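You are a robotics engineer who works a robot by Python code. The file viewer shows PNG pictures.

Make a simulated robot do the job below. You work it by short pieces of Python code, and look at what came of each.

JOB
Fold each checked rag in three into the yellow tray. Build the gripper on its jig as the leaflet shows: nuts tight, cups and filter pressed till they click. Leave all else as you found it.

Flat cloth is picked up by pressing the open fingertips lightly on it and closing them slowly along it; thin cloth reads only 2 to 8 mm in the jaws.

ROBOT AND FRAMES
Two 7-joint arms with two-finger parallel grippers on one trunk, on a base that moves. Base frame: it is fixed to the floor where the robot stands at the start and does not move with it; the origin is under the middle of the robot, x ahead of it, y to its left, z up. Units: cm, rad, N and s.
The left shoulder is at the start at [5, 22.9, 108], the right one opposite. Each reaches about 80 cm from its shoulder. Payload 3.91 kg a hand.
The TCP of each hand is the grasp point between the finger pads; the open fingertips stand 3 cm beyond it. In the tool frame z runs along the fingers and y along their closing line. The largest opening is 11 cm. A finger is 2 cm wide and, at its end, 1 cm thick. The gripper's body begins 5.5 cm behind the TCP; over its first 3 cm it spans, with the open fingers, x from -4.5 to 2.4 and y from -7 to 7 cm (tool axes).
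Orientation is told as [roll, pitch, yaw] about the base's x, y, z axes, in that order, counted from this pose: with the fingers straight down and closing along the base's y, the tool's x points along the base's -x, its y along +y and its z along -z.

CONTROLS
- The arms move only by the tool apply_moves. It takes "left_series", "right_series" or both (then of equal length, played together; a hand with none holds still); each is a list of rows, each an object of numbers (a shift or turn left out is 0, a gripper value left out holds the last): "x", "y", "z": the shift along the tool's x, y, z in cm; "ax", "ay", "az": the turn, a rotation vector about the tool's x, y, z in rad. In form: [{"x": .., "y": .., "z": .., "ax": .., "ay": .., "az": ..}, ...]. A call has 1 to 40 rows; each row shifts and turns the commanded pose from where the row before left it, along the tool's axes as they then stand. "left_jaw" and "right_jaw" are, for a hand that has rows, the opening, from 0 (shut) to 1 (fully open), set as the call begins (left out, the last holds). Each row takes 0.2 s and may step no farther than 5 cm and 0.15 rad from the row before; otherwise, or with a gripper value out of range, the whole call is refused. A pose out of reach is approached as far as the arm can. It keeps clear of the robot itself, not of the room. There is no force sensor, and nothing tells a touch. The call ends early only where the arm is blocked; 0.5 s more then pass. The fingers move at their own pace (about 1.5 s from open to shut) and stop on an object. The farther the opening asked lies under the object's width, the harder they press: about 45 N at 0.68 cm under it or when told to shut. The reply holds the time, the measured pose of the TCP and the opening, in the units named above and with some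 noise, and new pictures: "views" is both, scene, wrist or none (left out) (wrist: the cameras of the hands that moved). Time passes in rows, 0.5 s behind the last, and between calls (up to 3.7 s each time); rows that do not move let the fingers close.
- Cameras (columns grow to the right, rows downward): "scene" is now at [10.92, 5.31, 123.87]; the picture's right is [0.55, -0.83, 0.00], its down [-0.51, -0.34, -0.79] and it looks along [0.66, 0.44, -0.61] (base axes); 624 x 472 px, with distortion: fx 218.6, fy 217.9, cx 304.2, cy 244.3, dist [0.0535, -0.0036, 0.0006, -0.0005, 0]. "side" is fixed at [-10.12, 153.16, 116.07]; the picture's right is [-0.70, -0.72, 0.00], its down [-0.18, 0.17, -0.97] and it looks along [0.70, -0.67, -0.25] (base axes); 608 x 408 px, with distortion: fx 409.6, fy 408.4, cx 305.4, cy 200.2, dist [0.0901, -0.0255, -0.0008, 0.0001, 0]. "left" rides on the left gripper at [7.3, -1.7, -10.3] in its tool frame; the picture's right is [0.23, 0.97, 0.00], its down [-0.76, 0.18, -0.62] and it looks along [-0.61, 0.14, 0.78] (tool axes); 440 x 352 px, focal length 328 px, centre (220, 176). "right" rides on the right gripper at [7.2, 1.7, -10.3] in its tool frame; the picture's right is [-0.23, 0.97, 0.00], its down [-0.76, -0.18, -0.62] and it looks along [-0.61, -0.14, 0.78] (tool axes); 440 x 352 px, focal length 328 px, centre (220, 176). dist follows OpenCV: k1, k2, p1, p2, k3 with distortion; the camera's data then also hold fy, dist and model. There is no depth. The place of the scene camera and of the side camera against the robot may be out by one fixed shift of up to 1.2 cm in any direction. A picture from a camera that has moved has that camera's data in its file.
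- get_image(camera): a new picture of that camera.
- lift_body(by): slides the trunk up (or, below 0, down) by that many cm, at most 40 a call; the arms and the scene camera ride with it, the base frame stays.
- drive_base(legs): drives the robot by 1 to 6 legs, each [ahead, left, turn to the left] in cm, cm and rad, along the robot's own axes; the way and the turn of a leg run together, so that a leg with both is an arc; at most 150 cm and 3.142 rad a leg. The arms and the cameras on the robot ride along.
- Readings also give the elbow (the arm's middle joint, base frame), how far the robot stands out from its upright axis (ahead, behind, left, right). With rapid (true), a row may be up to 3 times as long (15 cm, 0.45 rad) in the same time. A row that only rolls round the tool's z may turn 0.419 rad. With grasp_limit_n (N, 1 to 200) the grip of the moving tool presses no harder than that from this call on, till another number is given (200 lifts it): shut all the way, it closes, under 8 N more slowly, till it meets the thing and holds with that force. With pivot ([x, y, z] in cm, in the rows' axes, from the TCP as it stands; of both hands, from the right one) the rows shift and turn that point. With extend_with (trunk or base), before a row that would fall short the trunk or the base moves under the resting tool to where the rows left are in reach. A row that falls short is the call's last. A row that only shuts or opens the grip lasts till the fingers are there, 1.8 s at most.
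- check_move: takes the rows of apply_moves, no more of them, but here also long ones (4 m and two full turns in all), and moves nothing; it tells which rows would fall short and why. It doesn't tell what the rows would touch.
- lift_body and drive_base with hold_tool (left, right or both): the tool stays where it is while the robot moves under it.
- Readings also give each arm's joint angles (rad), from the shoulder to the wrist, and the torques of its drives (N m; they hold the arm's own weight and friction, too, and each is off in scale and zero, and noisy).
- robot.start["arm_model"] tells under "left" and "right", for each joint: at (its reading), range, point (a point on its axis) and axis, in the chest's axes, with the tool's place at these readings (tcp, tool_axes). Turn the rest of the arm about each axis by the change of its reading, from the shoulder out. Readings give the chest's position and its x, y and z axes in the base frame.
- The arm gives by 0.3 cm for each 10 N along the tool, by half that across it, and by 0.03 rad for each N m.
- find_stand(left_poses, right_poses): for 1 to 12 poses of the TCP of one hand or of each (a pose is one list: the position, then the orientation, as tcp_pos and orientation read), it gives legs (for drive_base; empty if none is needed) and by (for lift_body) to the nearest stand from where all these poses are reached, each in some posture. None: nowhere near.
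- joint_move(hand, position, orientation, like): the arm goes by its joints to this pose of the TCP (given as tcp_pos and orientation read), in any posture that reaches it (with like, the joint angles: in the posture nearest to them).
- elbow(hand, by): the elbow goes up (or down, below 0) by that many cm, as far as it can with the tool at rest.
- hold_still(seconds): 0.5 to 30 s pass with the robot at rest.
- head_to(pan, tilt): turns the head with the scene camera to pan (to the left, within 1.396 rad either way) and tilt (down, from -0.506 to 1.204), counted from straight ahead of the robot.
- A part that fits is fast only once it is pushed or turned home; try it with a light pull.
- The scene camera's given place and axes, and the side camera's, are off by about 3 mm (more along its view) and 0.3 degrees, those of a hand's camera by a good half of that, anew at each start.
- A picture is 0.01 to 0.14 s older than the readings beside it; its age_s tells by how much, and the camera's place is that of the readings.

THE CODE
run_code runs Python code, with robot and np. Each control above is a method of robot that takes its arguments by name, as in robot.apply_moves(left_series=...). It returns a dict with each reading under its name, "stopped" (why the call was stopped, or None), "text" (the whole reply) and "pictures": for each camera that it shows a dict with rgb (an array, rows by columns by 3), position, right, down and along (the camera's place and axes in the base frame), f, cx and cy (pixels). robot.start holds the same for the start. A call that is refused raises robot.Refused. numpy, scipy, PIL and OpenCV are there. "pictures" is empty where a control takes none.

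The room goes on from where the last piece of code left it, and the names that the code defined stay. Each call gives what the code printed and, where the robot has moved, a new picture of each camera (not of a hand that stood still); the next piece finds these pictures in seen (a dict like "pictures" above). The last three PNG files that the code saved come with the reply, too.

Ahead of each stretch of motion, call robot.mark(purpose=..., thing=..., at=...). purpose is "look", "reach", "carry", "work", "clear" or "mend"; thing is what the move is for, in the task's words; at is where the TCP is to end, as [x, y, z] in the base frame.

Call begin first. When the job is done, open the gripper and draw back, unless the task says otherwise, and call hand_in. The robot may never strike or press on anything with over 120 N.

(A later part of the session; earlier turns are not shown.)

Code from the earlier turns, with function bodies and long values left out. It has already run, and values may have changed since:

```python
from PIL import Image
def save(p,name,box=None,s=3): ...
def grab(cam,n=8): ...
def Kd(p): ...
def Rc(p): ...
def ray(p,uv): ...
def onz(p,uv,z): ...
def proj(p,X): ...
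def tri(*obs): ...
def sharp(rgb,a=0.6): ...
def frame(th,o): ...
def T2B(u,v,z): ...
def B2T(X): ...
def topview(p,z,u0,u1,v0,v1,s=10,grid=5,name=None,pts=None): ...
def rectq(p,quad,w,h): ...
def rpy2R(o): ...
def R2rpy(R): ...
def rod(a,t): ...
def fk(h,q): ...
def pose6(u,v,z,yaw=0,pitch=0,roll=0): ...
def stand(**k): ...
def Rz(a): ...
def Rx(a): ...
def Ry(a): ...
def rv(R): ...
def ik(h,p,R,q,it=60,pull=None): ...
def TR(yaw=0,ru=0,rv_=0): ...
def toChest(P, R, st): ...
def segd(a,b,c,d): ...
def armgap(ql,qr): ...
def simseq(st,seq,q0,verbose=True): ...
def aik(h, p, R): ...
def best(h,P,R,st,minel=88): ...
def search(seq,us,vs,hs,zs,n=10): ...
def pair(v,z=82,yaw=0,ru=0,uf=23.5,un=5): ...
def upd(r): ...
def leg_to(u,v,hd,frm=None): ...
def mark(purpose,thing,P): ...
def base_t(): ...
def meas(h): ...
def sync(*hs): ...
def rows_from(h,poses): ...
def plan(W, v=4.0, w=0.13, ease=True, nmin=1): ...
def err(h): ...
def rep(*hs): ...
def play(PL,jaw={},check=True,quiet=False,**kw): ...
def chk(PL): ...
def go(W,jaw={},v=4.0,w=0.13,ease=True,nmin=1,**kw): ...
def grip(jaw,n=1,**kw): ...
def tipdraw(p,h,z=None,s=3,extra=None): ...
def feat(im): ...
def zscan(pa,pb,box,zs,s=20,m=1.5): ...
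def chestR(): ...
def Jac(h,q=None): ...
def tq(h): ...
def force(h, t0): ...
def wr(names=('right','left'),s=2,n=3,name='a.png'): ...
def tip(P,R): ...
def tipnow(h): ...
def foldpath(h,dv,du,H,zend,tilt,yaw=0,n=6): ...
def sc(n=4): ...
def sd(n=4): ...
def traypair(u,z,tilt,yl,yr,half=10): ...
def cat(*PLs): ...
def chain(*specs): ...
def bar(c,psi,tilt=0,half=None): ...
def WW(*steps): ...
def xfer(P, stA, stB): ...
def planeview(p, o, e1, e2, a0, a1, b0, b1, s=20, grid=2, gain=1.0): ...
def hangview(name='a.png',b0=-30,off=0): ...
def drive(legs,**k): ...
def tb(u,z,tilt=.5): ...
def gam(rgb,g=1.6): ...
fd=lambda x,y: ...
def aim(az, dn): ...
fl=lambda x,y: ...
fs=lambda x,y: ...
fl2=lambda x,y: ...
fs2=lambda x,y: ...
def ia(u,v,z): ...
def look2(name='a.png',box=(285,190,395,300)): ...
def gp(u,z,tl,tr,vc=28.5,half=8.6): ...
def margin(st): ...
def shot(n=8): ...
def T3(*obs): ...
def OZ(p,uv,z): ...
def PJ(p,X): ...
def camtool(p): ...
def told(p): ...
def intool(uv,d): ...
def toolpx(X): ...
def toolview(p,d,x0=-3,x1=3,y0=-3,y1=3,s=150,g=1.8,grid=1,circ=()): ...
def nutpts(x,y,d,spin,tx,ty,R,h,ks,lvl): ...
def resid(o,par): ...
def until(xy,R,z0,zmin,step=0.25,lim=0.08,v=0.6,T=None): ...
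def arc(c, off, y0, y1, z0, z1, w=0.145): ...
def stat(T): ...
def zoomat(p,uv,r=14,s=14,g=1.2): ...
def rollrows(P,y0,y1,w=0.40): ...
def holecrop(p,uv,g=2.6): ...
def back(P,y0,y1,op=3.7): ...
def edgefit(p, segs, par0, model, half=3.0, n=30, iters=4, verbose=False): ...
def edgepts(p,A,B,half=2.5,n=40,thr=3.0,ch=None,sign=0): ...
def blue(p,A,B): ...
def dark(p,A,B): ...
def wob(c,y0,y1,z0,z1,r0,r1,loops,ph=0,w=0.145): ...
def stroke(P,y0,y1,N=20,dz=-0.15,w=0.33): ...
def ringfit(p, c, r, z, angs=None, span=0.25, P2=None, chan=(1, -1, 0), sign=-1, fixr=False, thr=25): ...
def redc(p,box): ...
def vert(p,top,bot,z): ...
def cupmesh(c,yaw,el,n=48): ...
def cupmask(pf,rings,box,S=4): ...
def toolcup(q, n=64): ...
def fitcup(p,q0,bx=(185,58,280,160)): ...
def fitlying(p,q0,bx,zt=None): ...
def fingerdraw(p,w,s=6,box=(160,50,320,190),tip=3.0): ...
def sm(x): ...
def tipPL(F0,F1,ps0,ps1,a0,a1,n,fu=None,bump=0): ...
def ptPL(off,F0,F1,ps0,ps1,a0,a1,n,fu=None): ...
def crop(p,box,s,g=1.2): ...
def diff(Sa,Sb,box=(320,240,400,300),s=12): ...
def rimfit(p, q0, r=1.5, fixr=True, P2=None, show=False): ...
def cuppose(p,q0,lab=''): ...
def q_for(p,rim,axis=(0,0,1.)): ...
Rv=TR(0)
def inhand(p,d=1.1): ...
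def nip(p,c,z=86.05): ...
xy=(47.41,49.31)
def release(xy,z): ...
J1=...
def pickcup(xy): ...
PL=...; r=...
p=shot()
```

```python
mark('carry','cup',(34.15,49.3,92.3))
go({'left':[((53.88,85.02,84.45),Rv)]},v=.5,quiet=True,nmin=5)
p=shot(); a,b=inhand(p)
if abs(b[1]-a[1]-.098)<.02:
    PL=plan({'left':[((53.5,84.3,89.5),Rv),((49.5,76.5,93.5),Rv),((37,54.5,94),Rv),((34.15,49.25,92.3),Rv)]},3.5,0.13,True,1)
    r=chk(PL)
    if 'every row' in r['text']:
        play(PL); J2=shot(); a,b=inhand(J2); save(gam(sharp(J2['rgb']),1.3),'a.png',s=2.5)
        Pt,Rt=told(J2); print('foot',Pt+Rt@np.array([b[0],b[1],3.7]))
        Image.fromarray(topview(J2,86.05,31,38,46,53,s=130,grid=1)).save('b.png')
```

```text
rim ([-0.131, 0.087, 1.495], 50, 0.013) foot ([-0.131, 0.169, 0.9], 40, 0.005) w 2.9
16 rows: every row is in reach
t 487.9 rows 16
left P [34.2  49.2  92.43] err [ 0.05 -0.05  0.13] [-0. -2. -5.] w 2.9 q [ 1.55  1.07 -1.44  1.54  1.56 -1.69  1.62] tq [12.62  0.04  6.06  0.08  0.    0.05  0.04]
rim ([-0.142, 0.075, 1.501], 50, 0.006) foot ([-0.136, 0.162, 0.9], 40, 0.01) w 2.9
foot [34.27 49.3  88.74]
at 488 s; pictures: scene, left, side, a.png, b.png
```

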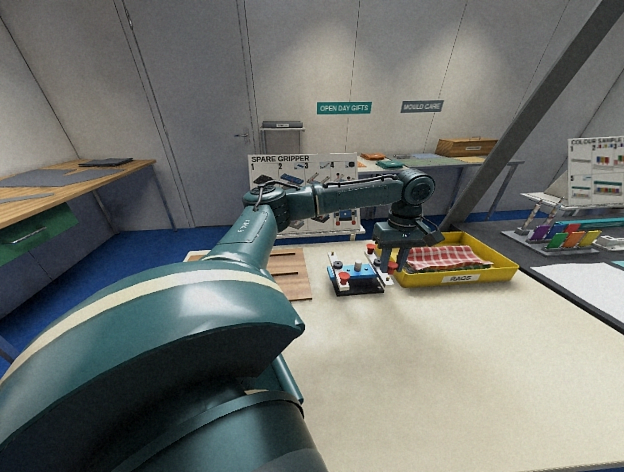

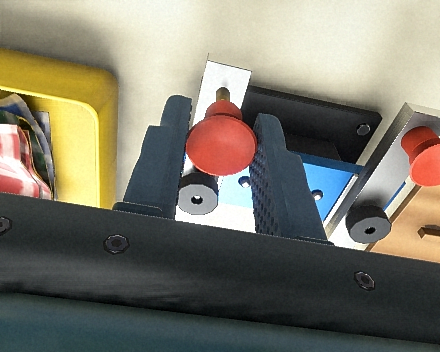

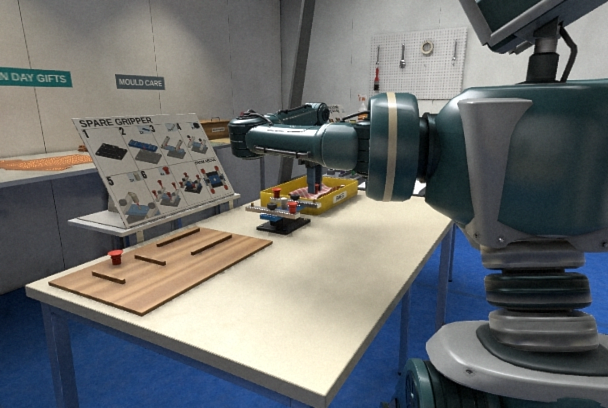

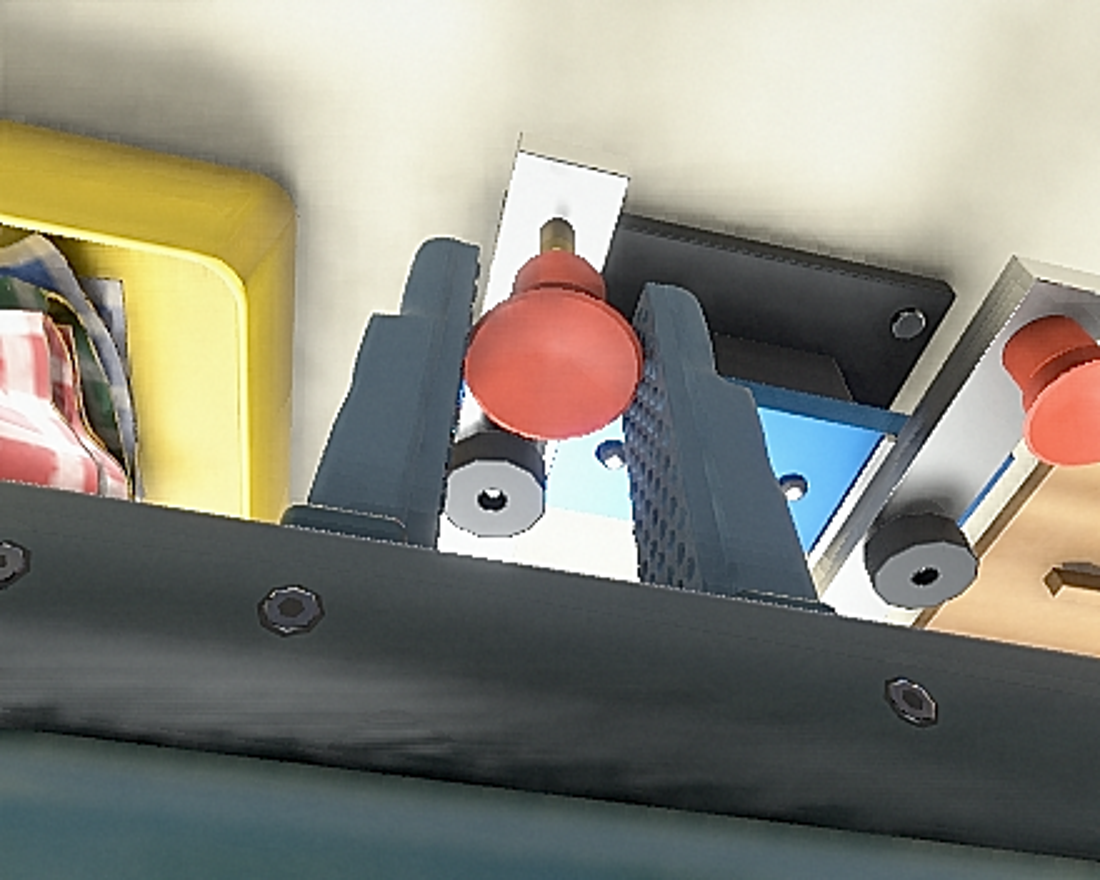

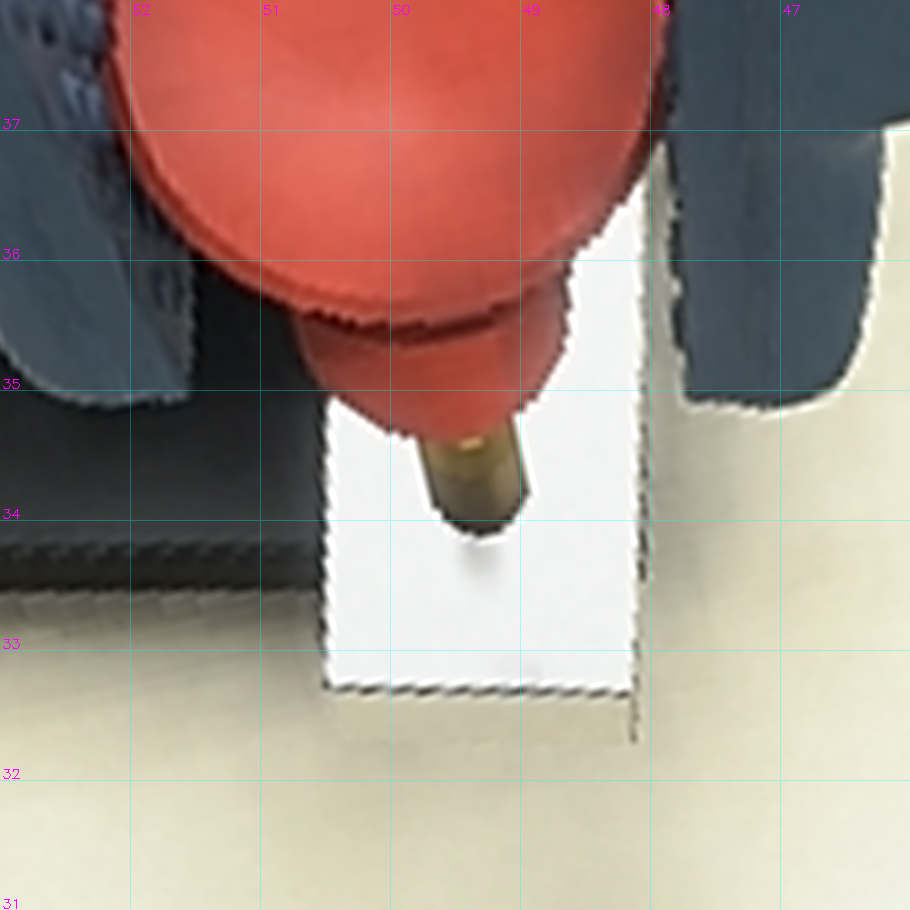

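```python
print(nip(J2,(34.24,49.3)))
xy=(34.09,49.26)
mark('work','cup',(xy[0],xy[1],89.6))
go({'left':[((xy[0],xy[1],91.1),Rv)]},v=.7,quiet=True)
T0=tq('left'); stat(T0); S15=sc(8); e0=err('left')[0][2]
p=shot(); Pt,Rt=told(p); print('foot',Pt+Rt@np.array([b[0],b[1],3.7]))
until(xy,Rv,90.55,90.55,step=.32,lim=e0+.12,v=.4,T=T0)
if err('left')[0][2]<e0+.12:
    xy=(xy[0],xy[1]+.08)
    until(xy,Rv,90.05,89.65,step=.4,lim=e0+.12,v=.4,T=T0)
J3=shot(); inhand(J3)
Image.fromarray(np.hstack([crop(p,(160,40,290,190),5,1.3) for p in (p,J3)])).save('a.png')
```

```text
(([34.242, 49.315, 0.362], 30, 0.007), ([34.238, 49.315, 0.36], 30, 0.006))
meas [34.11 49.24 91.29] err [ 0.02 -0.02  0.19] [-2. -1. -7.] F [0. 0. 0.] w 2.9 q7 1.625 t7 0.06
foot [34.18 49.32 87.6 ]
cmd z 90.55 meas [34.11 49.25 90.8 ] err [ 0.02 -0.01  0.25] [-0. -1. -7.] F [-0.38 -0.18  0.74] w 2.9 t7 0.04
cmd z 90.05 meas [34.1  49.32 90.23] err [ 0.01 -0.02  0.18] [-2. -1. -7.] F [-0.24 -0.8   0.09] w 2.9 t7 -0.01
cmd z 89.65 meas [34.12 49.33 89.87] err [ 0.03 -0.01  0.22] [-0. -1. -7.] F [-0.35 -0.1  -0.31] w 2.9 t7 0.02
rim ([-0.14, 0.13, 1.536], 50, 0.015) foot ([-0.284, 0.173, 0.9], 40, 0.005) w 2.9
at 492 s; pictures: scene, left, side, a.png
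```

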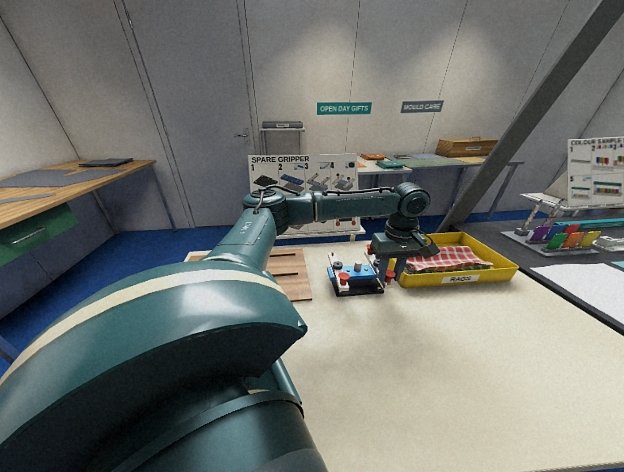

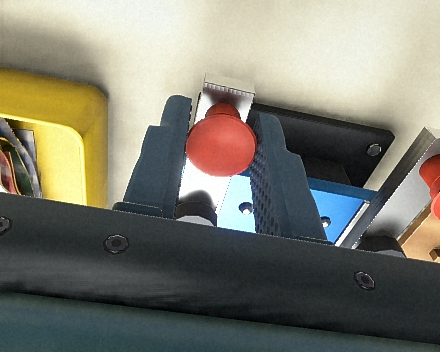

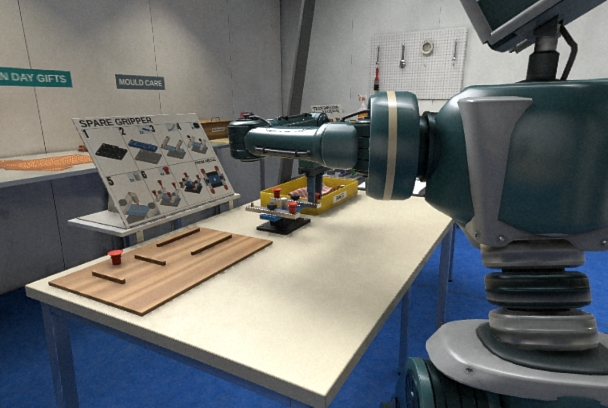

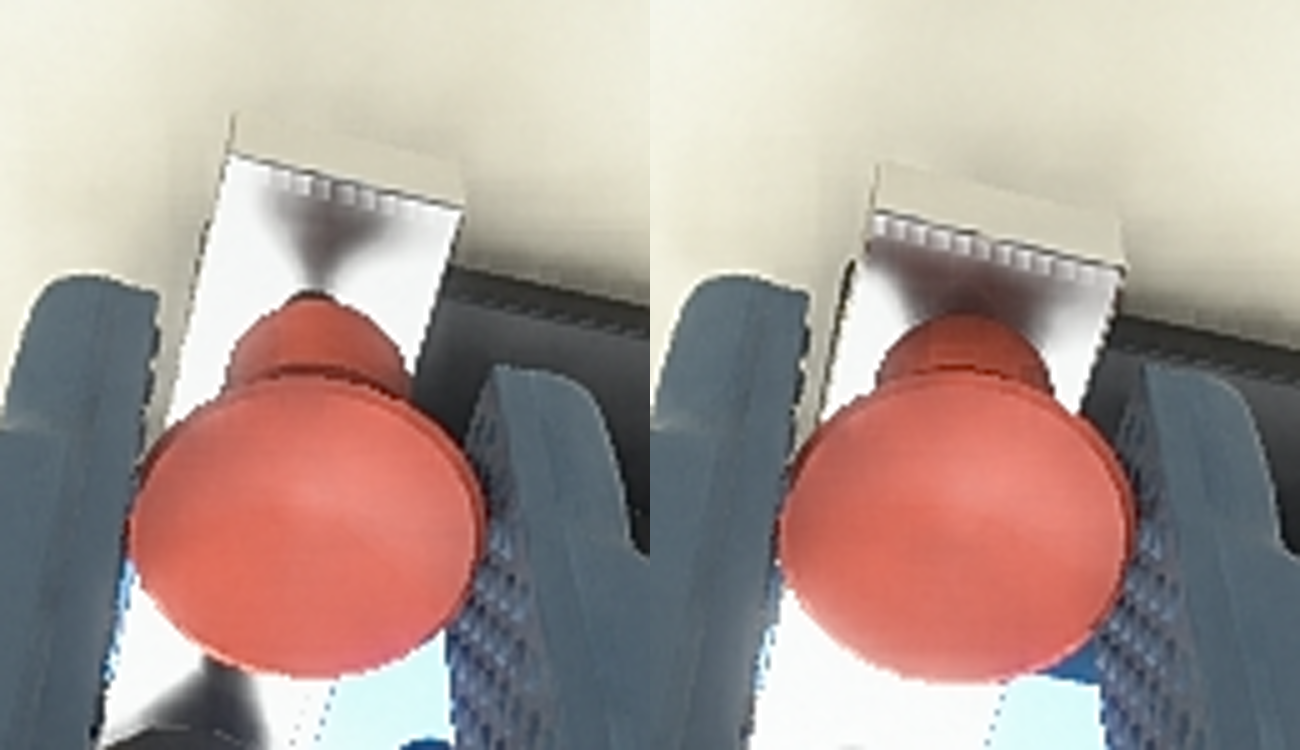

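```python
xy=(xy[0]+.13,xy[1]+.03)
go({'left':[((xy[0],xy[1],89.62),Rv)]},v=.4,quiet=True)
grip({'left':0},grasp_limit_n=20,quiet=True); stat(T0)
until(xy,Rv,89.42,88.75,step=.17,lim=.66,v=.4,T=T0)
J4=shot(); inhand(J4); S16=sc(8)
Image.fromarray(diff(S15,S16,box=(320,230,410,300),s=11)).save('c.png')
```

```text
meas [34.2  49.34 89.84] err [-0.02 -0.03  0.22] [-1. -5. -8.] F [-0.98 -3.01 -0.57] w 2.81 q7 1.623 t7 -0.05
cmd z 89.42 meas [34.23 49.35 89.74] err [ 0.01 -0.02  0.32] [-5. -4. -7.] F [-1.08 -3.52  1.83] w 2.81 t7 0.04
cmd z 89.25 meas [34.21 49.37 89.66] err [-0.01  0.    0.41] [-12.  -4.  -7.] F [-0.45 -3.88  2.99] w 2.81 t7 0.09
cmd z 89.08 meas [34.24 49.36 89.58] err [ 0.02 -0.01  0.5 ] [-11.  -4.  -7.] F [-0.07 -3.8   5.21] w 2.81 t7 0.03
cmd z 88.91 meas [34.23 49.36 89.57] err [ 0.01 -0.01  0.66] [-10.  -7.  -5.] F [ 0.15 -3.33  7.16] w 2.81 t7 0.06
cmd z 88.75 meas [34.18 49.36 89.49] err [-0.04 -0.01  0.74] [-12.  -5.  -5.] F [-2.6  -1.85 10.43] w 2.81 t7 -0.06
rim ([-0.138, 0.093, 1.502], 49, 0.009) foot ([-0.207, 0.13, 0.9], 40, 0.004) w 2.81
at 496 s; pictures: scene, left, side, c.png
```

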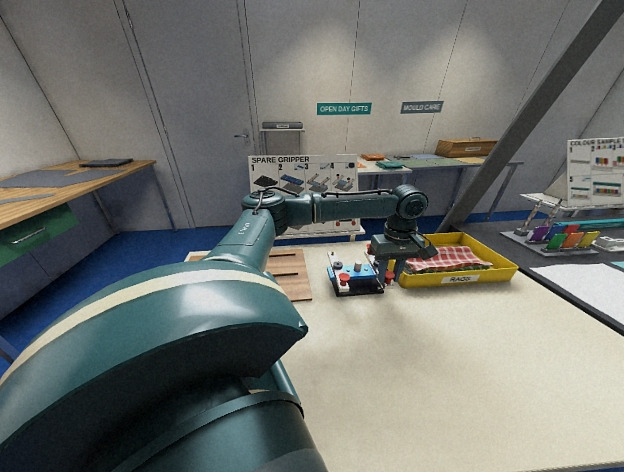

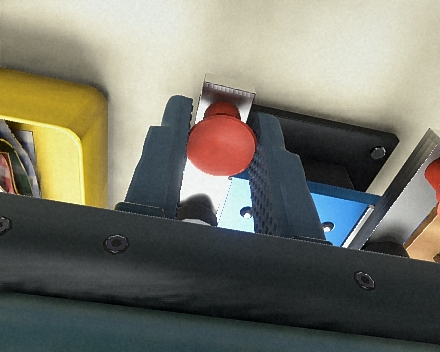

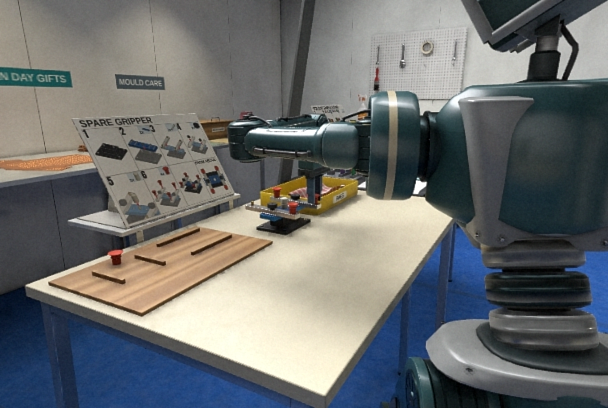

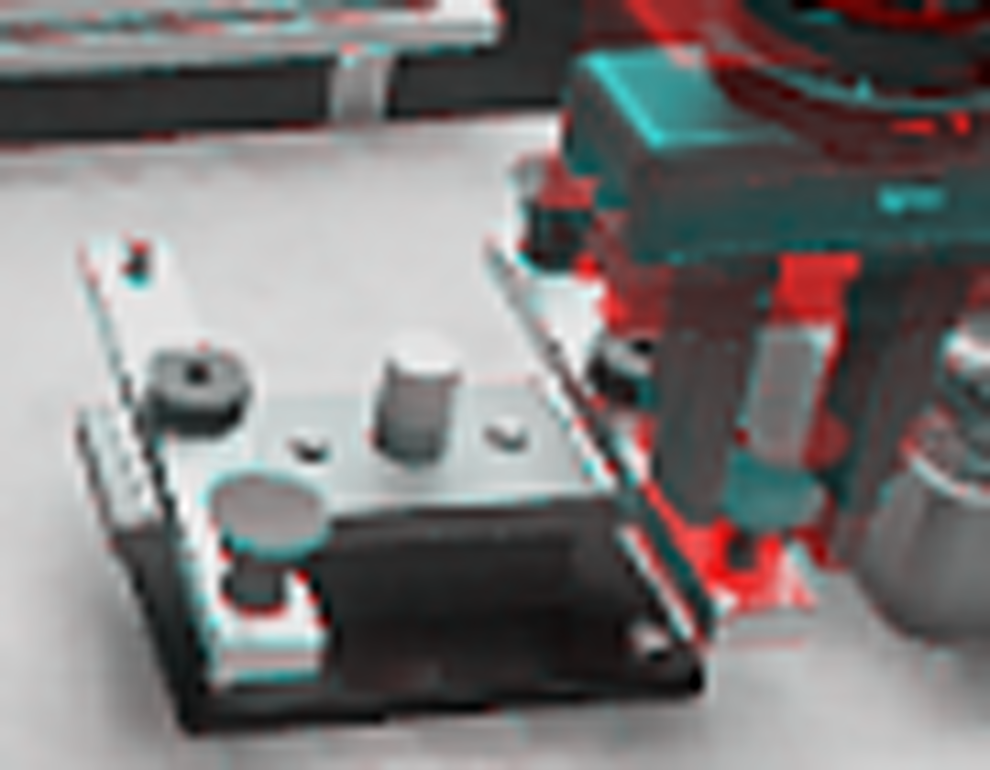

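```python
mark('work','cup',(xy[0],xy[1],89.95))
go({'left':[((xy[0],xy[1],89.95),Rv)]},v=.5,quiet=True); stat(T0)
J5=shot(); inhand(J5); S17=sc(8)
Image.fromarray(diff(S15,S17,box=(320,230,410,300),s=11)).save('c.png')
g1=crop(J4,(120,40,440,240),4).mean(-1); g2=crop(J5,(120,40,440,240),4).mean(-1)
Image.fromarray(np.dstack([g1,g2,g2]).astype(np.uint8)).save('a.png')
```

```text
meas [34.43 49.43 89.9 ] err [ 0.21  0.06 -0.05] [-5. -2. -5.] F [ 1.68 -0.99 -5.44] w 2.81 q7 1.618 t7 0.05
rim ([-0.123, 0.09, 1.463], 46, 0.011) foot ([-0.097, 0.098, 0.9], 40, 0.005) w 2.81
at 497 s; pictures: scene, left, side, c.png, a.png
```

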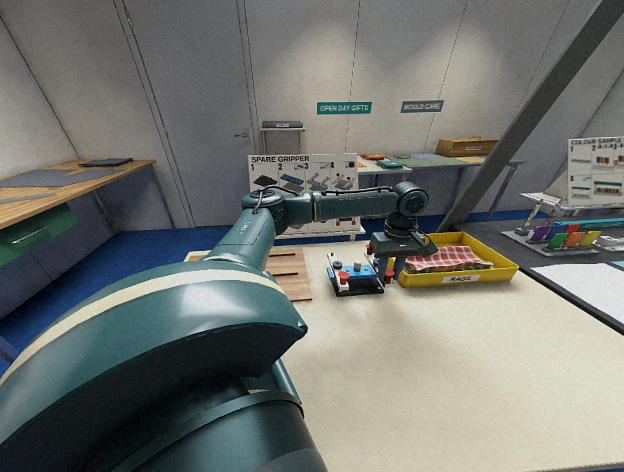

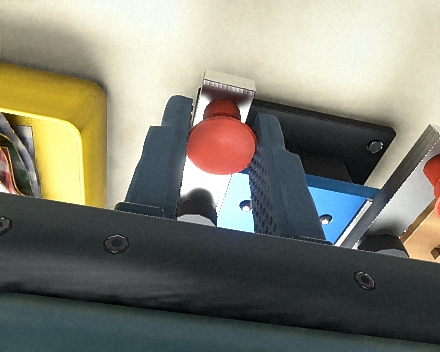

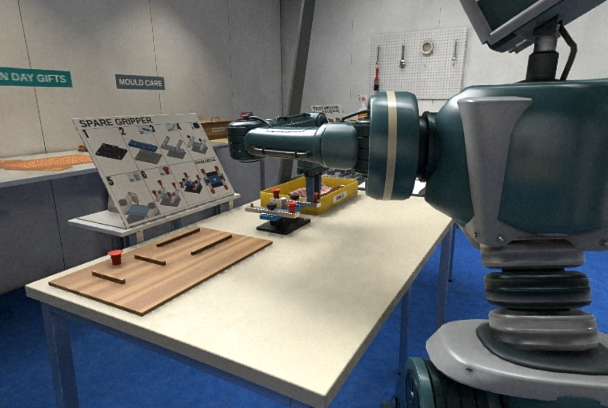

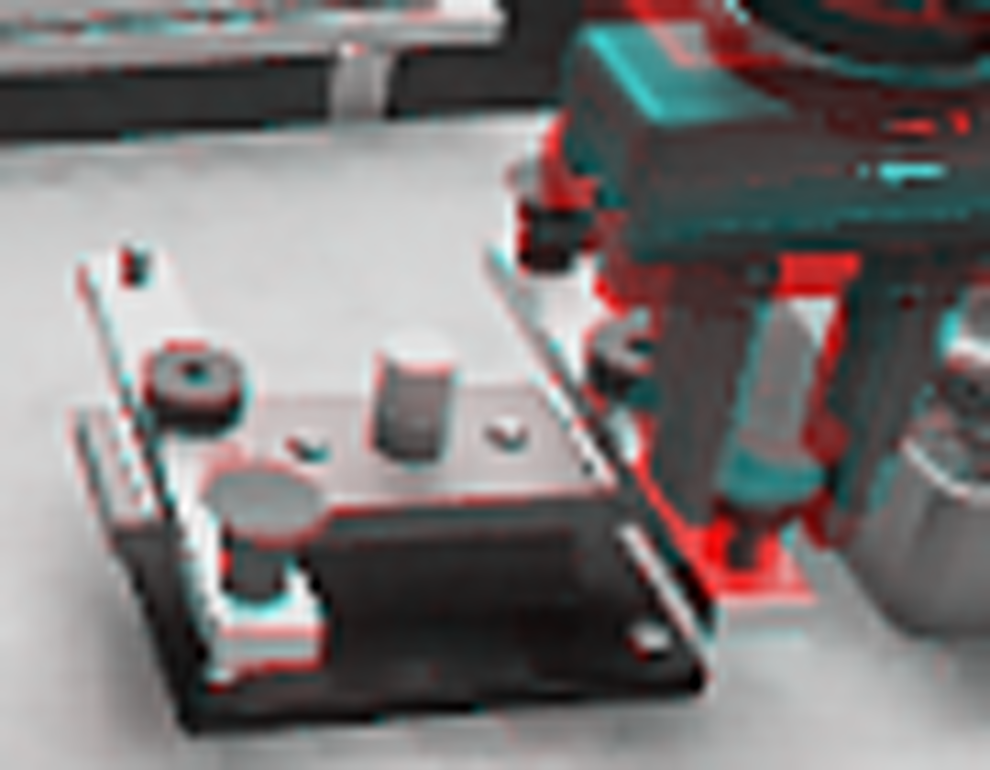

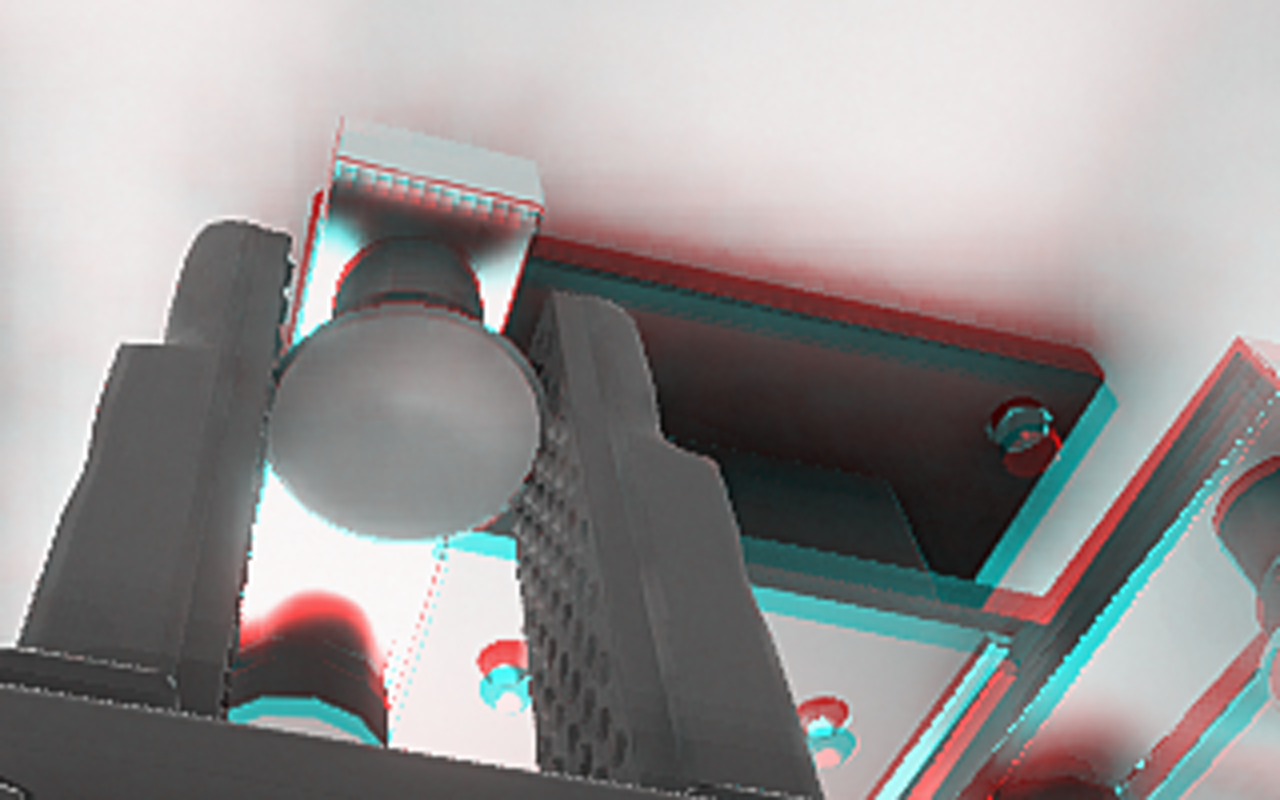

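```python
print(ringfit(J1,(57.2,97.5),1.5,83.1,angs=np.linspace(-2,2,40)))
release(xy,89.4)
PL=plan({'left':[((xy[0],xy[1],92.6),Rv),((37.5,56,93.7),Rv),((54.8,92,92),Rv),((56.8,97.7,87.2),Rv)]},3.8,0.13,True,1)
r=chk({'left':PL['left']+[(np.array([56.8,97.7,85.5]),Rv),(np.array([56.8,97.7,83.9]),Rv)]})
if 'every row' in r['text']:
    mark('reach','cup',(56.8,97.7,83.9))
    play(PL); K1=shot()
    print(ringfit(K1,(57.25,97.55),1.5,83.1)); Pt,Rt=told(K1); print('axis',Pt+Rt@np.array([-.13,.08,1.1]))
    Image.fromarray(crop(sc(8),(310,230,410,305),12)).save('b.png')
```

```text
([57.217, 97.625, 1.435], 34, 0.011)
20 rows: every row is in reach
t 502.8 rows 18
left P [57.31 97.57 87.53] err [ 0.51 -0.13  0.33] [-0. -7. -7.] w 4.19 q [ 1.56  1.9  -1.62  0.98  1.6  -1.51  0.24] tq [ 0.75  0.66  5.26 -0.32 -0.05 -0.07  0.07]
([57.183, 97.544, 1.499], 72, 0.005)
axis [57.36 97.55 86.41]
at 503 s; pictures: scene, left, side, b.png
```

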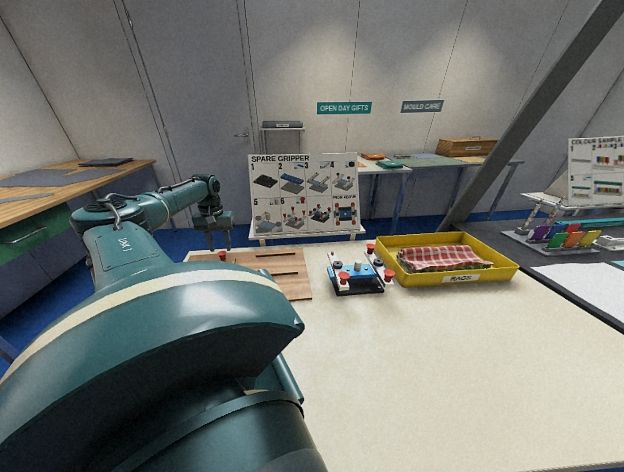

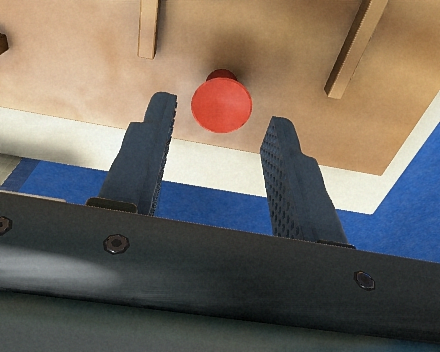

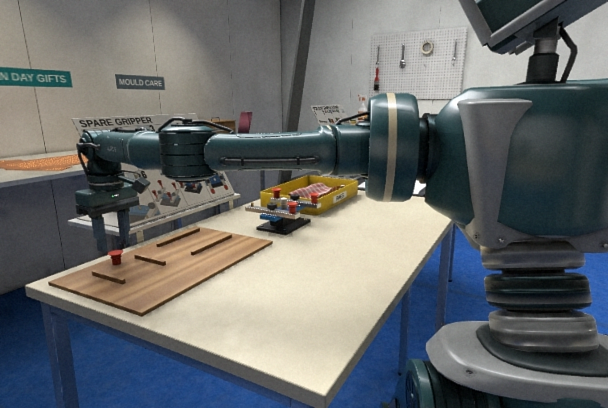

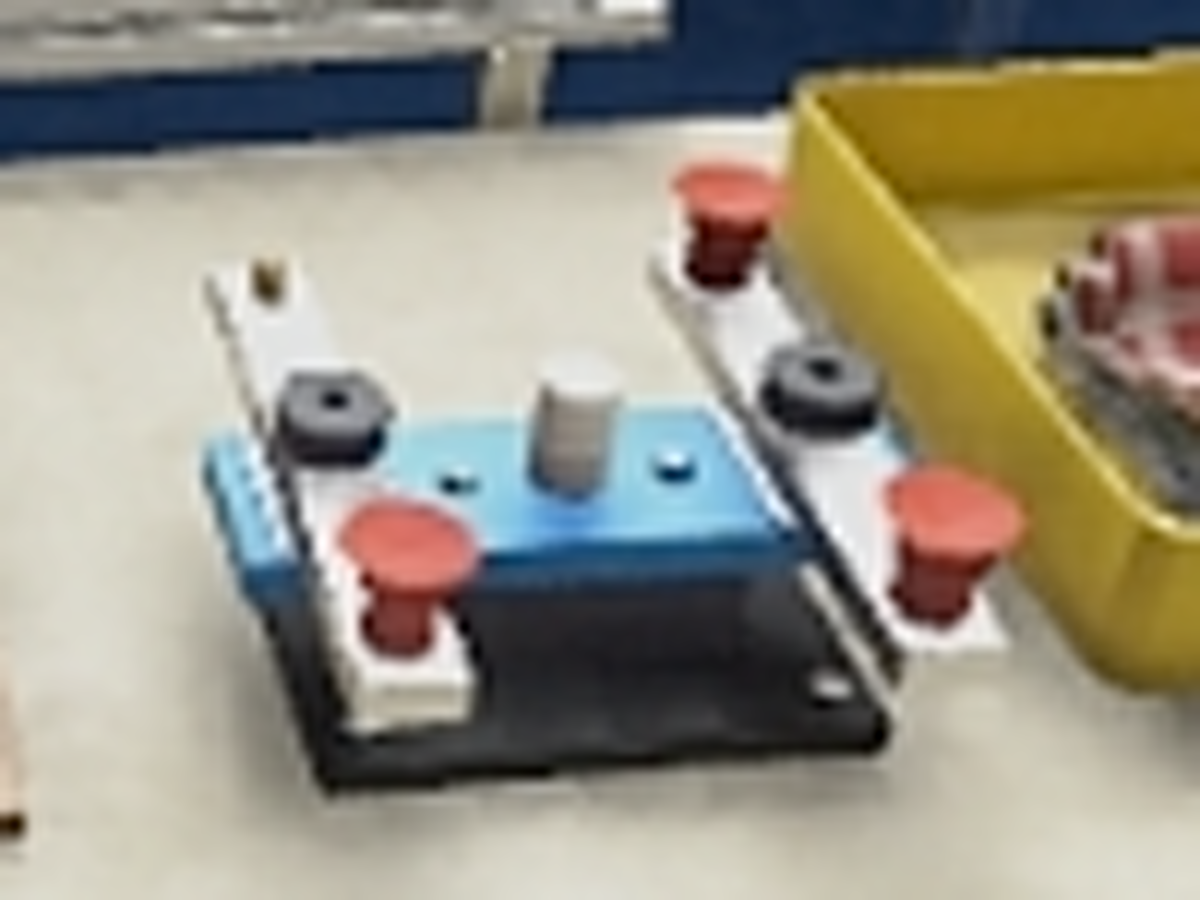

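```python
xy=(56.62,97.73)
go({'left':[((xy[0],xy[1],83.87),Rv)]},v=1.3,grasp_limit_n=5,quiet=True)
p=shot(); a,b=inhand(p)
if abs(a[1]-.08)<.25 and abs(a[0]+.13)<.35:
    if abs(a[1]-.08)>.05:
        xy=(xy[0],xy[1]+a[1]-.08); go({'left':[((xy[0],xy[1],83.87),Rv)]},{'left':3.6},v=.5,quiet=True)
    grip({'left':0},grasp_limit_n=5,quiet=True)
    p=shot(); a,b=inhand(p)
    if abs(a[1]-b[1])<.11 and abs(p['w']-2.88)<.05:
        PL=plan({'left':[((xy[0],xy[1],85.5),Rv),((56.2,96.5,89.5),Rv),((54,88,92.8),Rv),((48.8,66,93.5),Rv),((47.6,61.35,92.3),Rv)]},3.5,0.13,True,1)
        r=chk(PL)
        if 'every row' in r['text']:
            mark('carry','cup',(47.6,61.35,92.3))
            play(PL); K2=shot(); a,b=inhand(K2); save(gam(sharp(K2['rgb']),1.3),'a.png',s=2.5)
            Pt,Rt=told(K2); print('foot',Pt+Rt@np.array([b[0],b[1],3.7]))
            Image.fromarray(topview(K2,86.05,44,51,58,65,s=130,grid=1)).save('b.png')
```

```text
rim ([-0.155, 0.125, 1.497], 50, 0.005) foot ([-0.165, 0.137, 0.9], 40, 0.005) w 4.19
rim ([-0.217, 0.084, 1.503], 50, 0.005) foot ([-0.218, 0.104, 0.9], 40, 0.005) w 2.9
15 rows: every row is in reach
t 509.3 rows 15
left P [47.66 61.17 92.53] err [ 0.06 -0.18  0.23] [ 4. -4. -7.] w 2.9 q [ 1.55  1.35 -1.43  1.36  1.54 -1.69  1.16] tq [9.56 0.9  6.05 0.15 0.11 0.06 0.  ]
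rim ([-0.22, 0.085, 1.493], 45, 0.006) foot ([-0.214, 0.098, 0.9], 40, 0.01) w 2.9
foot [47.85 61.19 88.83]
at 509 s; pictures: scene, left, side, a.png, b.png
```

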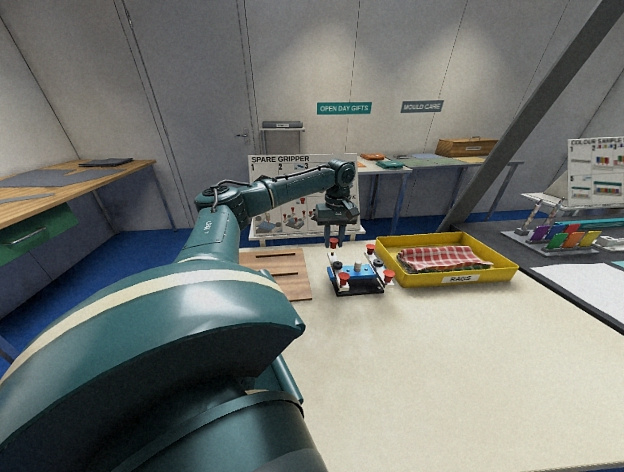

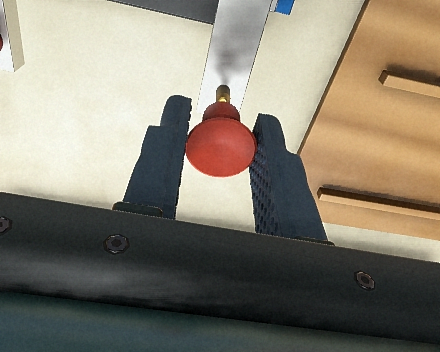

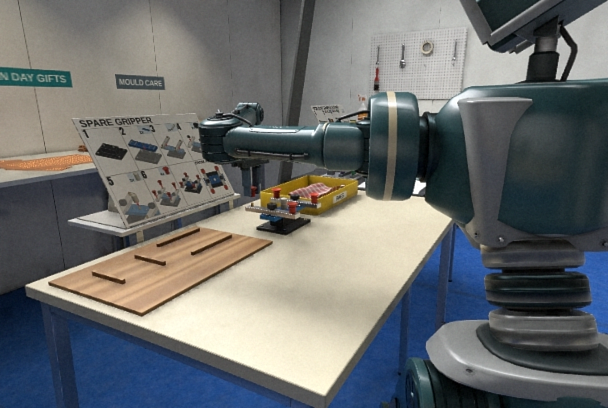

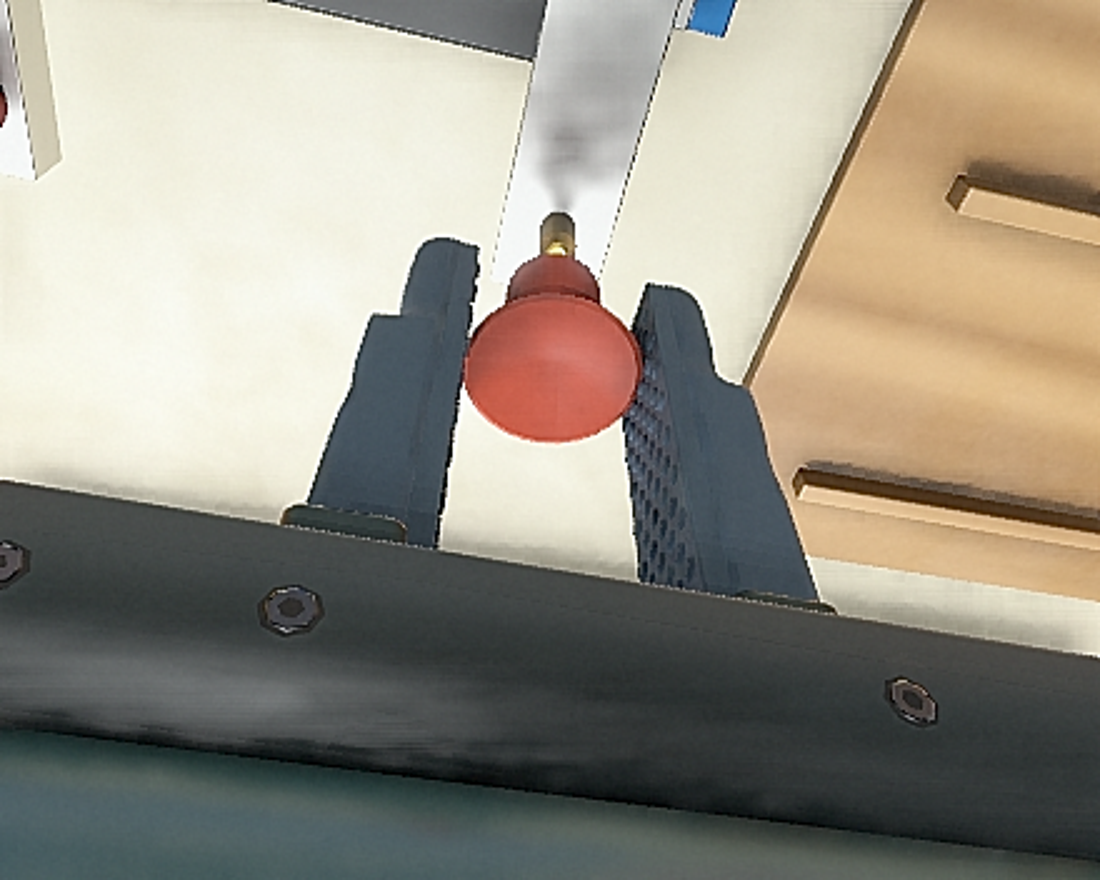

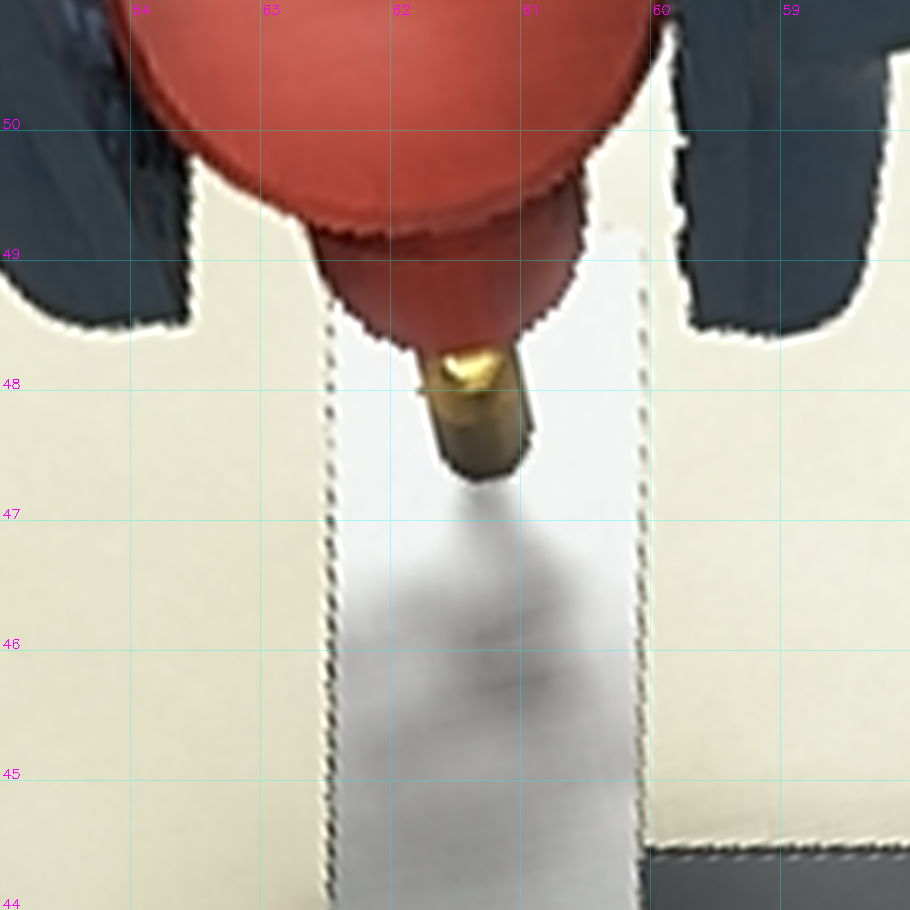

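```python
print(nip(K2,(47.66,61.27)))
xy=(47.47,61.42)
mark('work','cup',(xy[0],xy[1],89.5))
go({'left':[((xy[0],xy[1],91.0),Rv)]},v=.7,quiet=True)
T0=tq('left'); stat(T0); S18=sc(8); e0=err('left')[0][2]
p=shot(); Pt,Rt=told(p); ft=Pt+Rt@np.array([b[0],b[1],3.7]); print('foot',ft)
d=np.array([47.74,61.27])-ft[:2]; xy=(xy[0]+(d[0] if abs(d[0])>.05 else 0),xy[1]+(d[1] if abs(d[1])>.05 else 0))
until(xy,Rv,90.5,89.58,step=.46,lim=e0+.12,v=.4,T=T0)
K3=shot(); inhand(K3)
Image.fromarray(np.hstack([crop(p,(160,40,290,190),5,1.3) for p in (p,K3)])).save('a.png')
```

```text
(([47.657, 61.281, 0.366], 30, 0.004), ([47.649, 61.282, 0.36], 30, 0.005))
meas [47.6  61.26 91.22] err [ 0.13 -0.16  0.22] [ 2. -4. -7.] F [0. 0. 0.] w 2.9 q7 1.161 t7 0.06
foot [47.73 61.3  87.51]
cmd z 90.50 meas [47.58 61.27 90.68] err [ 0.11 -0.15  0.18] [ 4. -4. -7.] F [-0.03 -0.13  0.07] w 2.9 t7 0.05
cmd z 90.04 meas [47.59 61.29 90.31] err [ 0.12 -0.13  0.27] [ 4. -4. -7.] F [-0.31 -0.42  0.18] w 2.9 t7 0.01
cmd z 89.58 meas [47.6  61.27 89.84] err [ 0.13 -0.15  0.26] [ 4. -4. -7.] F [-0.76 -0.21  0.52] w 2.9 t7 0.0
rim ([-0.219, 0.085, 1.493], 45, 0.009) foot ([-0.208, 0.106, 0.9], 40, 0.005) w 2.9
at 513 s; pictures: scene, left, side, a.png
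```

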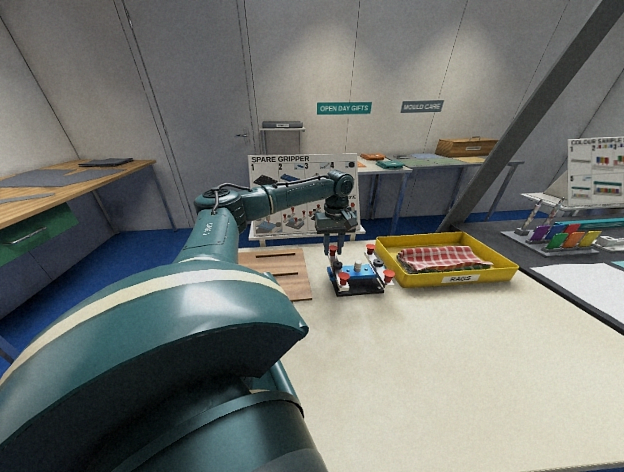

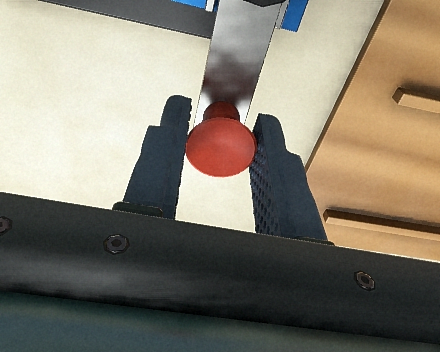

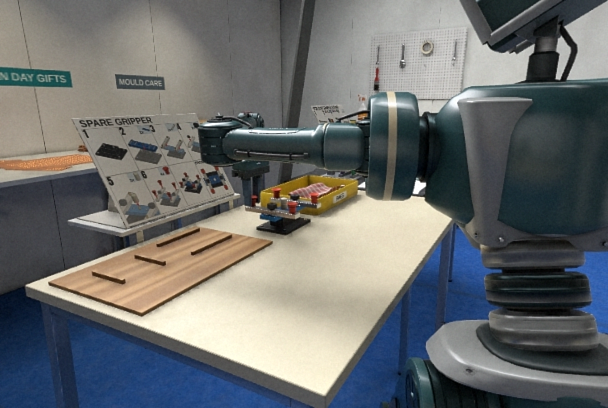

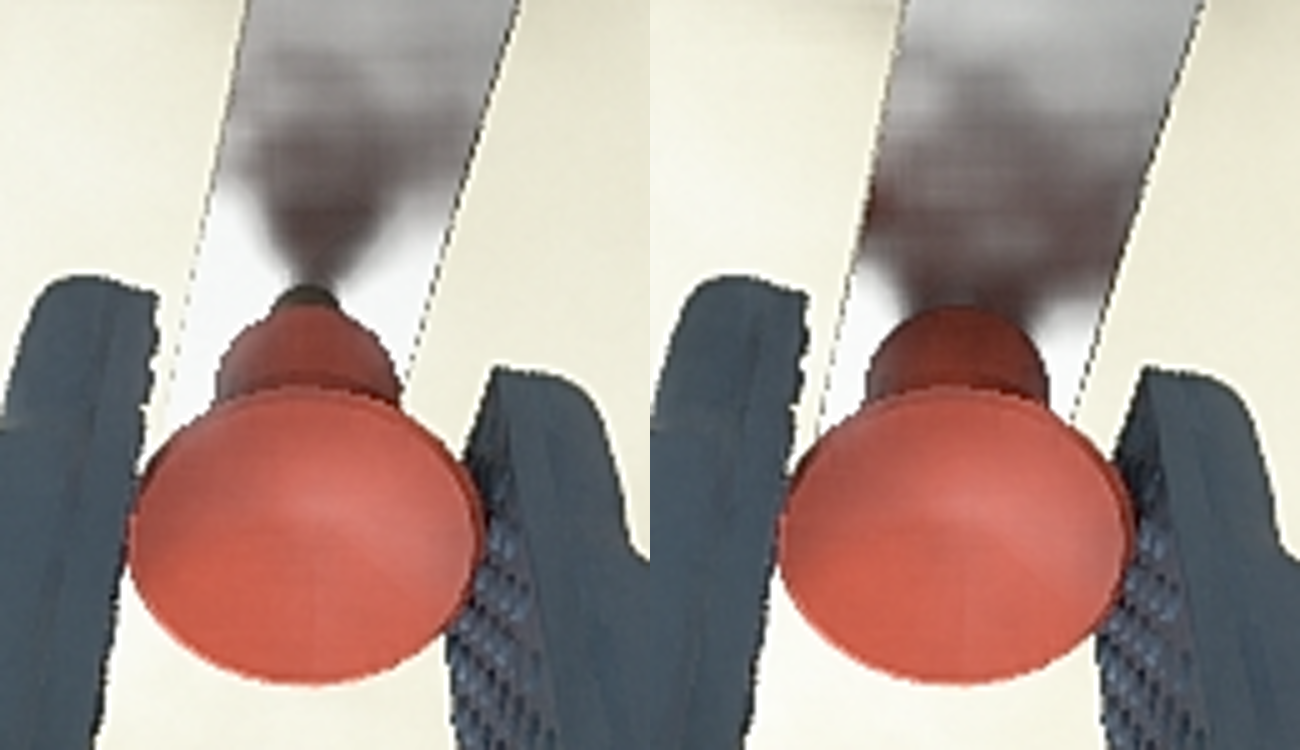

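```python
grip({'left':0},grasp_limit_n=20,quiet=True); stat(T0)
until(xy,Rv,89.25,88.75,step=.2,lim=.72,v=.4,T=T0)
K4=shot(); inhand(K4); S19=sc(8)
mark('work','cup',(xy[0],xy[1],89.95))
go({'left':[((xy[0],xy[1],89.95),Rv)]},v=.5,quiet=True); stat(T0)
K5=shot(); inhand(K5); S20=sc(8)
Image.fromarray(np.hstack([diff(S18,S19,box=(320,230,410,300),s=9),diff(S18,S20,box=(320,230,410,300),s=9)])).save('c.png')
```

```text
meas [47.59 61.26 89.81] err [ 0.12 -0.16  0.23] [ 2. -4. -7.] F [-0.5  -0.64 -0.12] w 2.84 q7 1.161 t7 0.05
cmd z 89.25 meas [47.62 61.29 89.68] err [ 0.15 -0.13  0.43] [-2. -6. -7.] F [0.55 0.8  4.41] w 2.84 t7 -0.03
cmd z 89.05 meas [47.69 61.28 89.59] err [ 0.22 -0.14  0.54] [-2. -6. -7.] F [1.44 0.53 6.82] w 2.84 t7 0.0
cmd z 88.85 meas [47.76 61.3  89.53] err [ 0.29 -0.12  0.68] [-2. -7. -5.] F [3.15 1.82 8.98] w 2.84 t7 0.07
cmd z 88.75 meas [47.76 61.31 89.48] err [ 0.29 -0.11  0.73] [-1. -7. -2.] F [4.55 1.51 9.3 ] w 2.84 t7 -0.01
rim ([-0.215, 0.083, 1.464], 45, 0.006) foot ([-0.127, 0.101, 0.9], 40, 0.005) w 2.84
meas [47.54 61.21 89.96] err [ 0.07 -0.21  0.01] [ 5. -4. -9.] F [-2.43 -0.27 -5.67] w 2.84 q7 1.162 t7 0.05
rim ([-0.232, 0.083, 1.513], 44, 0.006) foot ([-0.27, 0.088, 0.9], 40, 0.005) w 2.84
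at 518 s; pictures: scene, side, c.png
```

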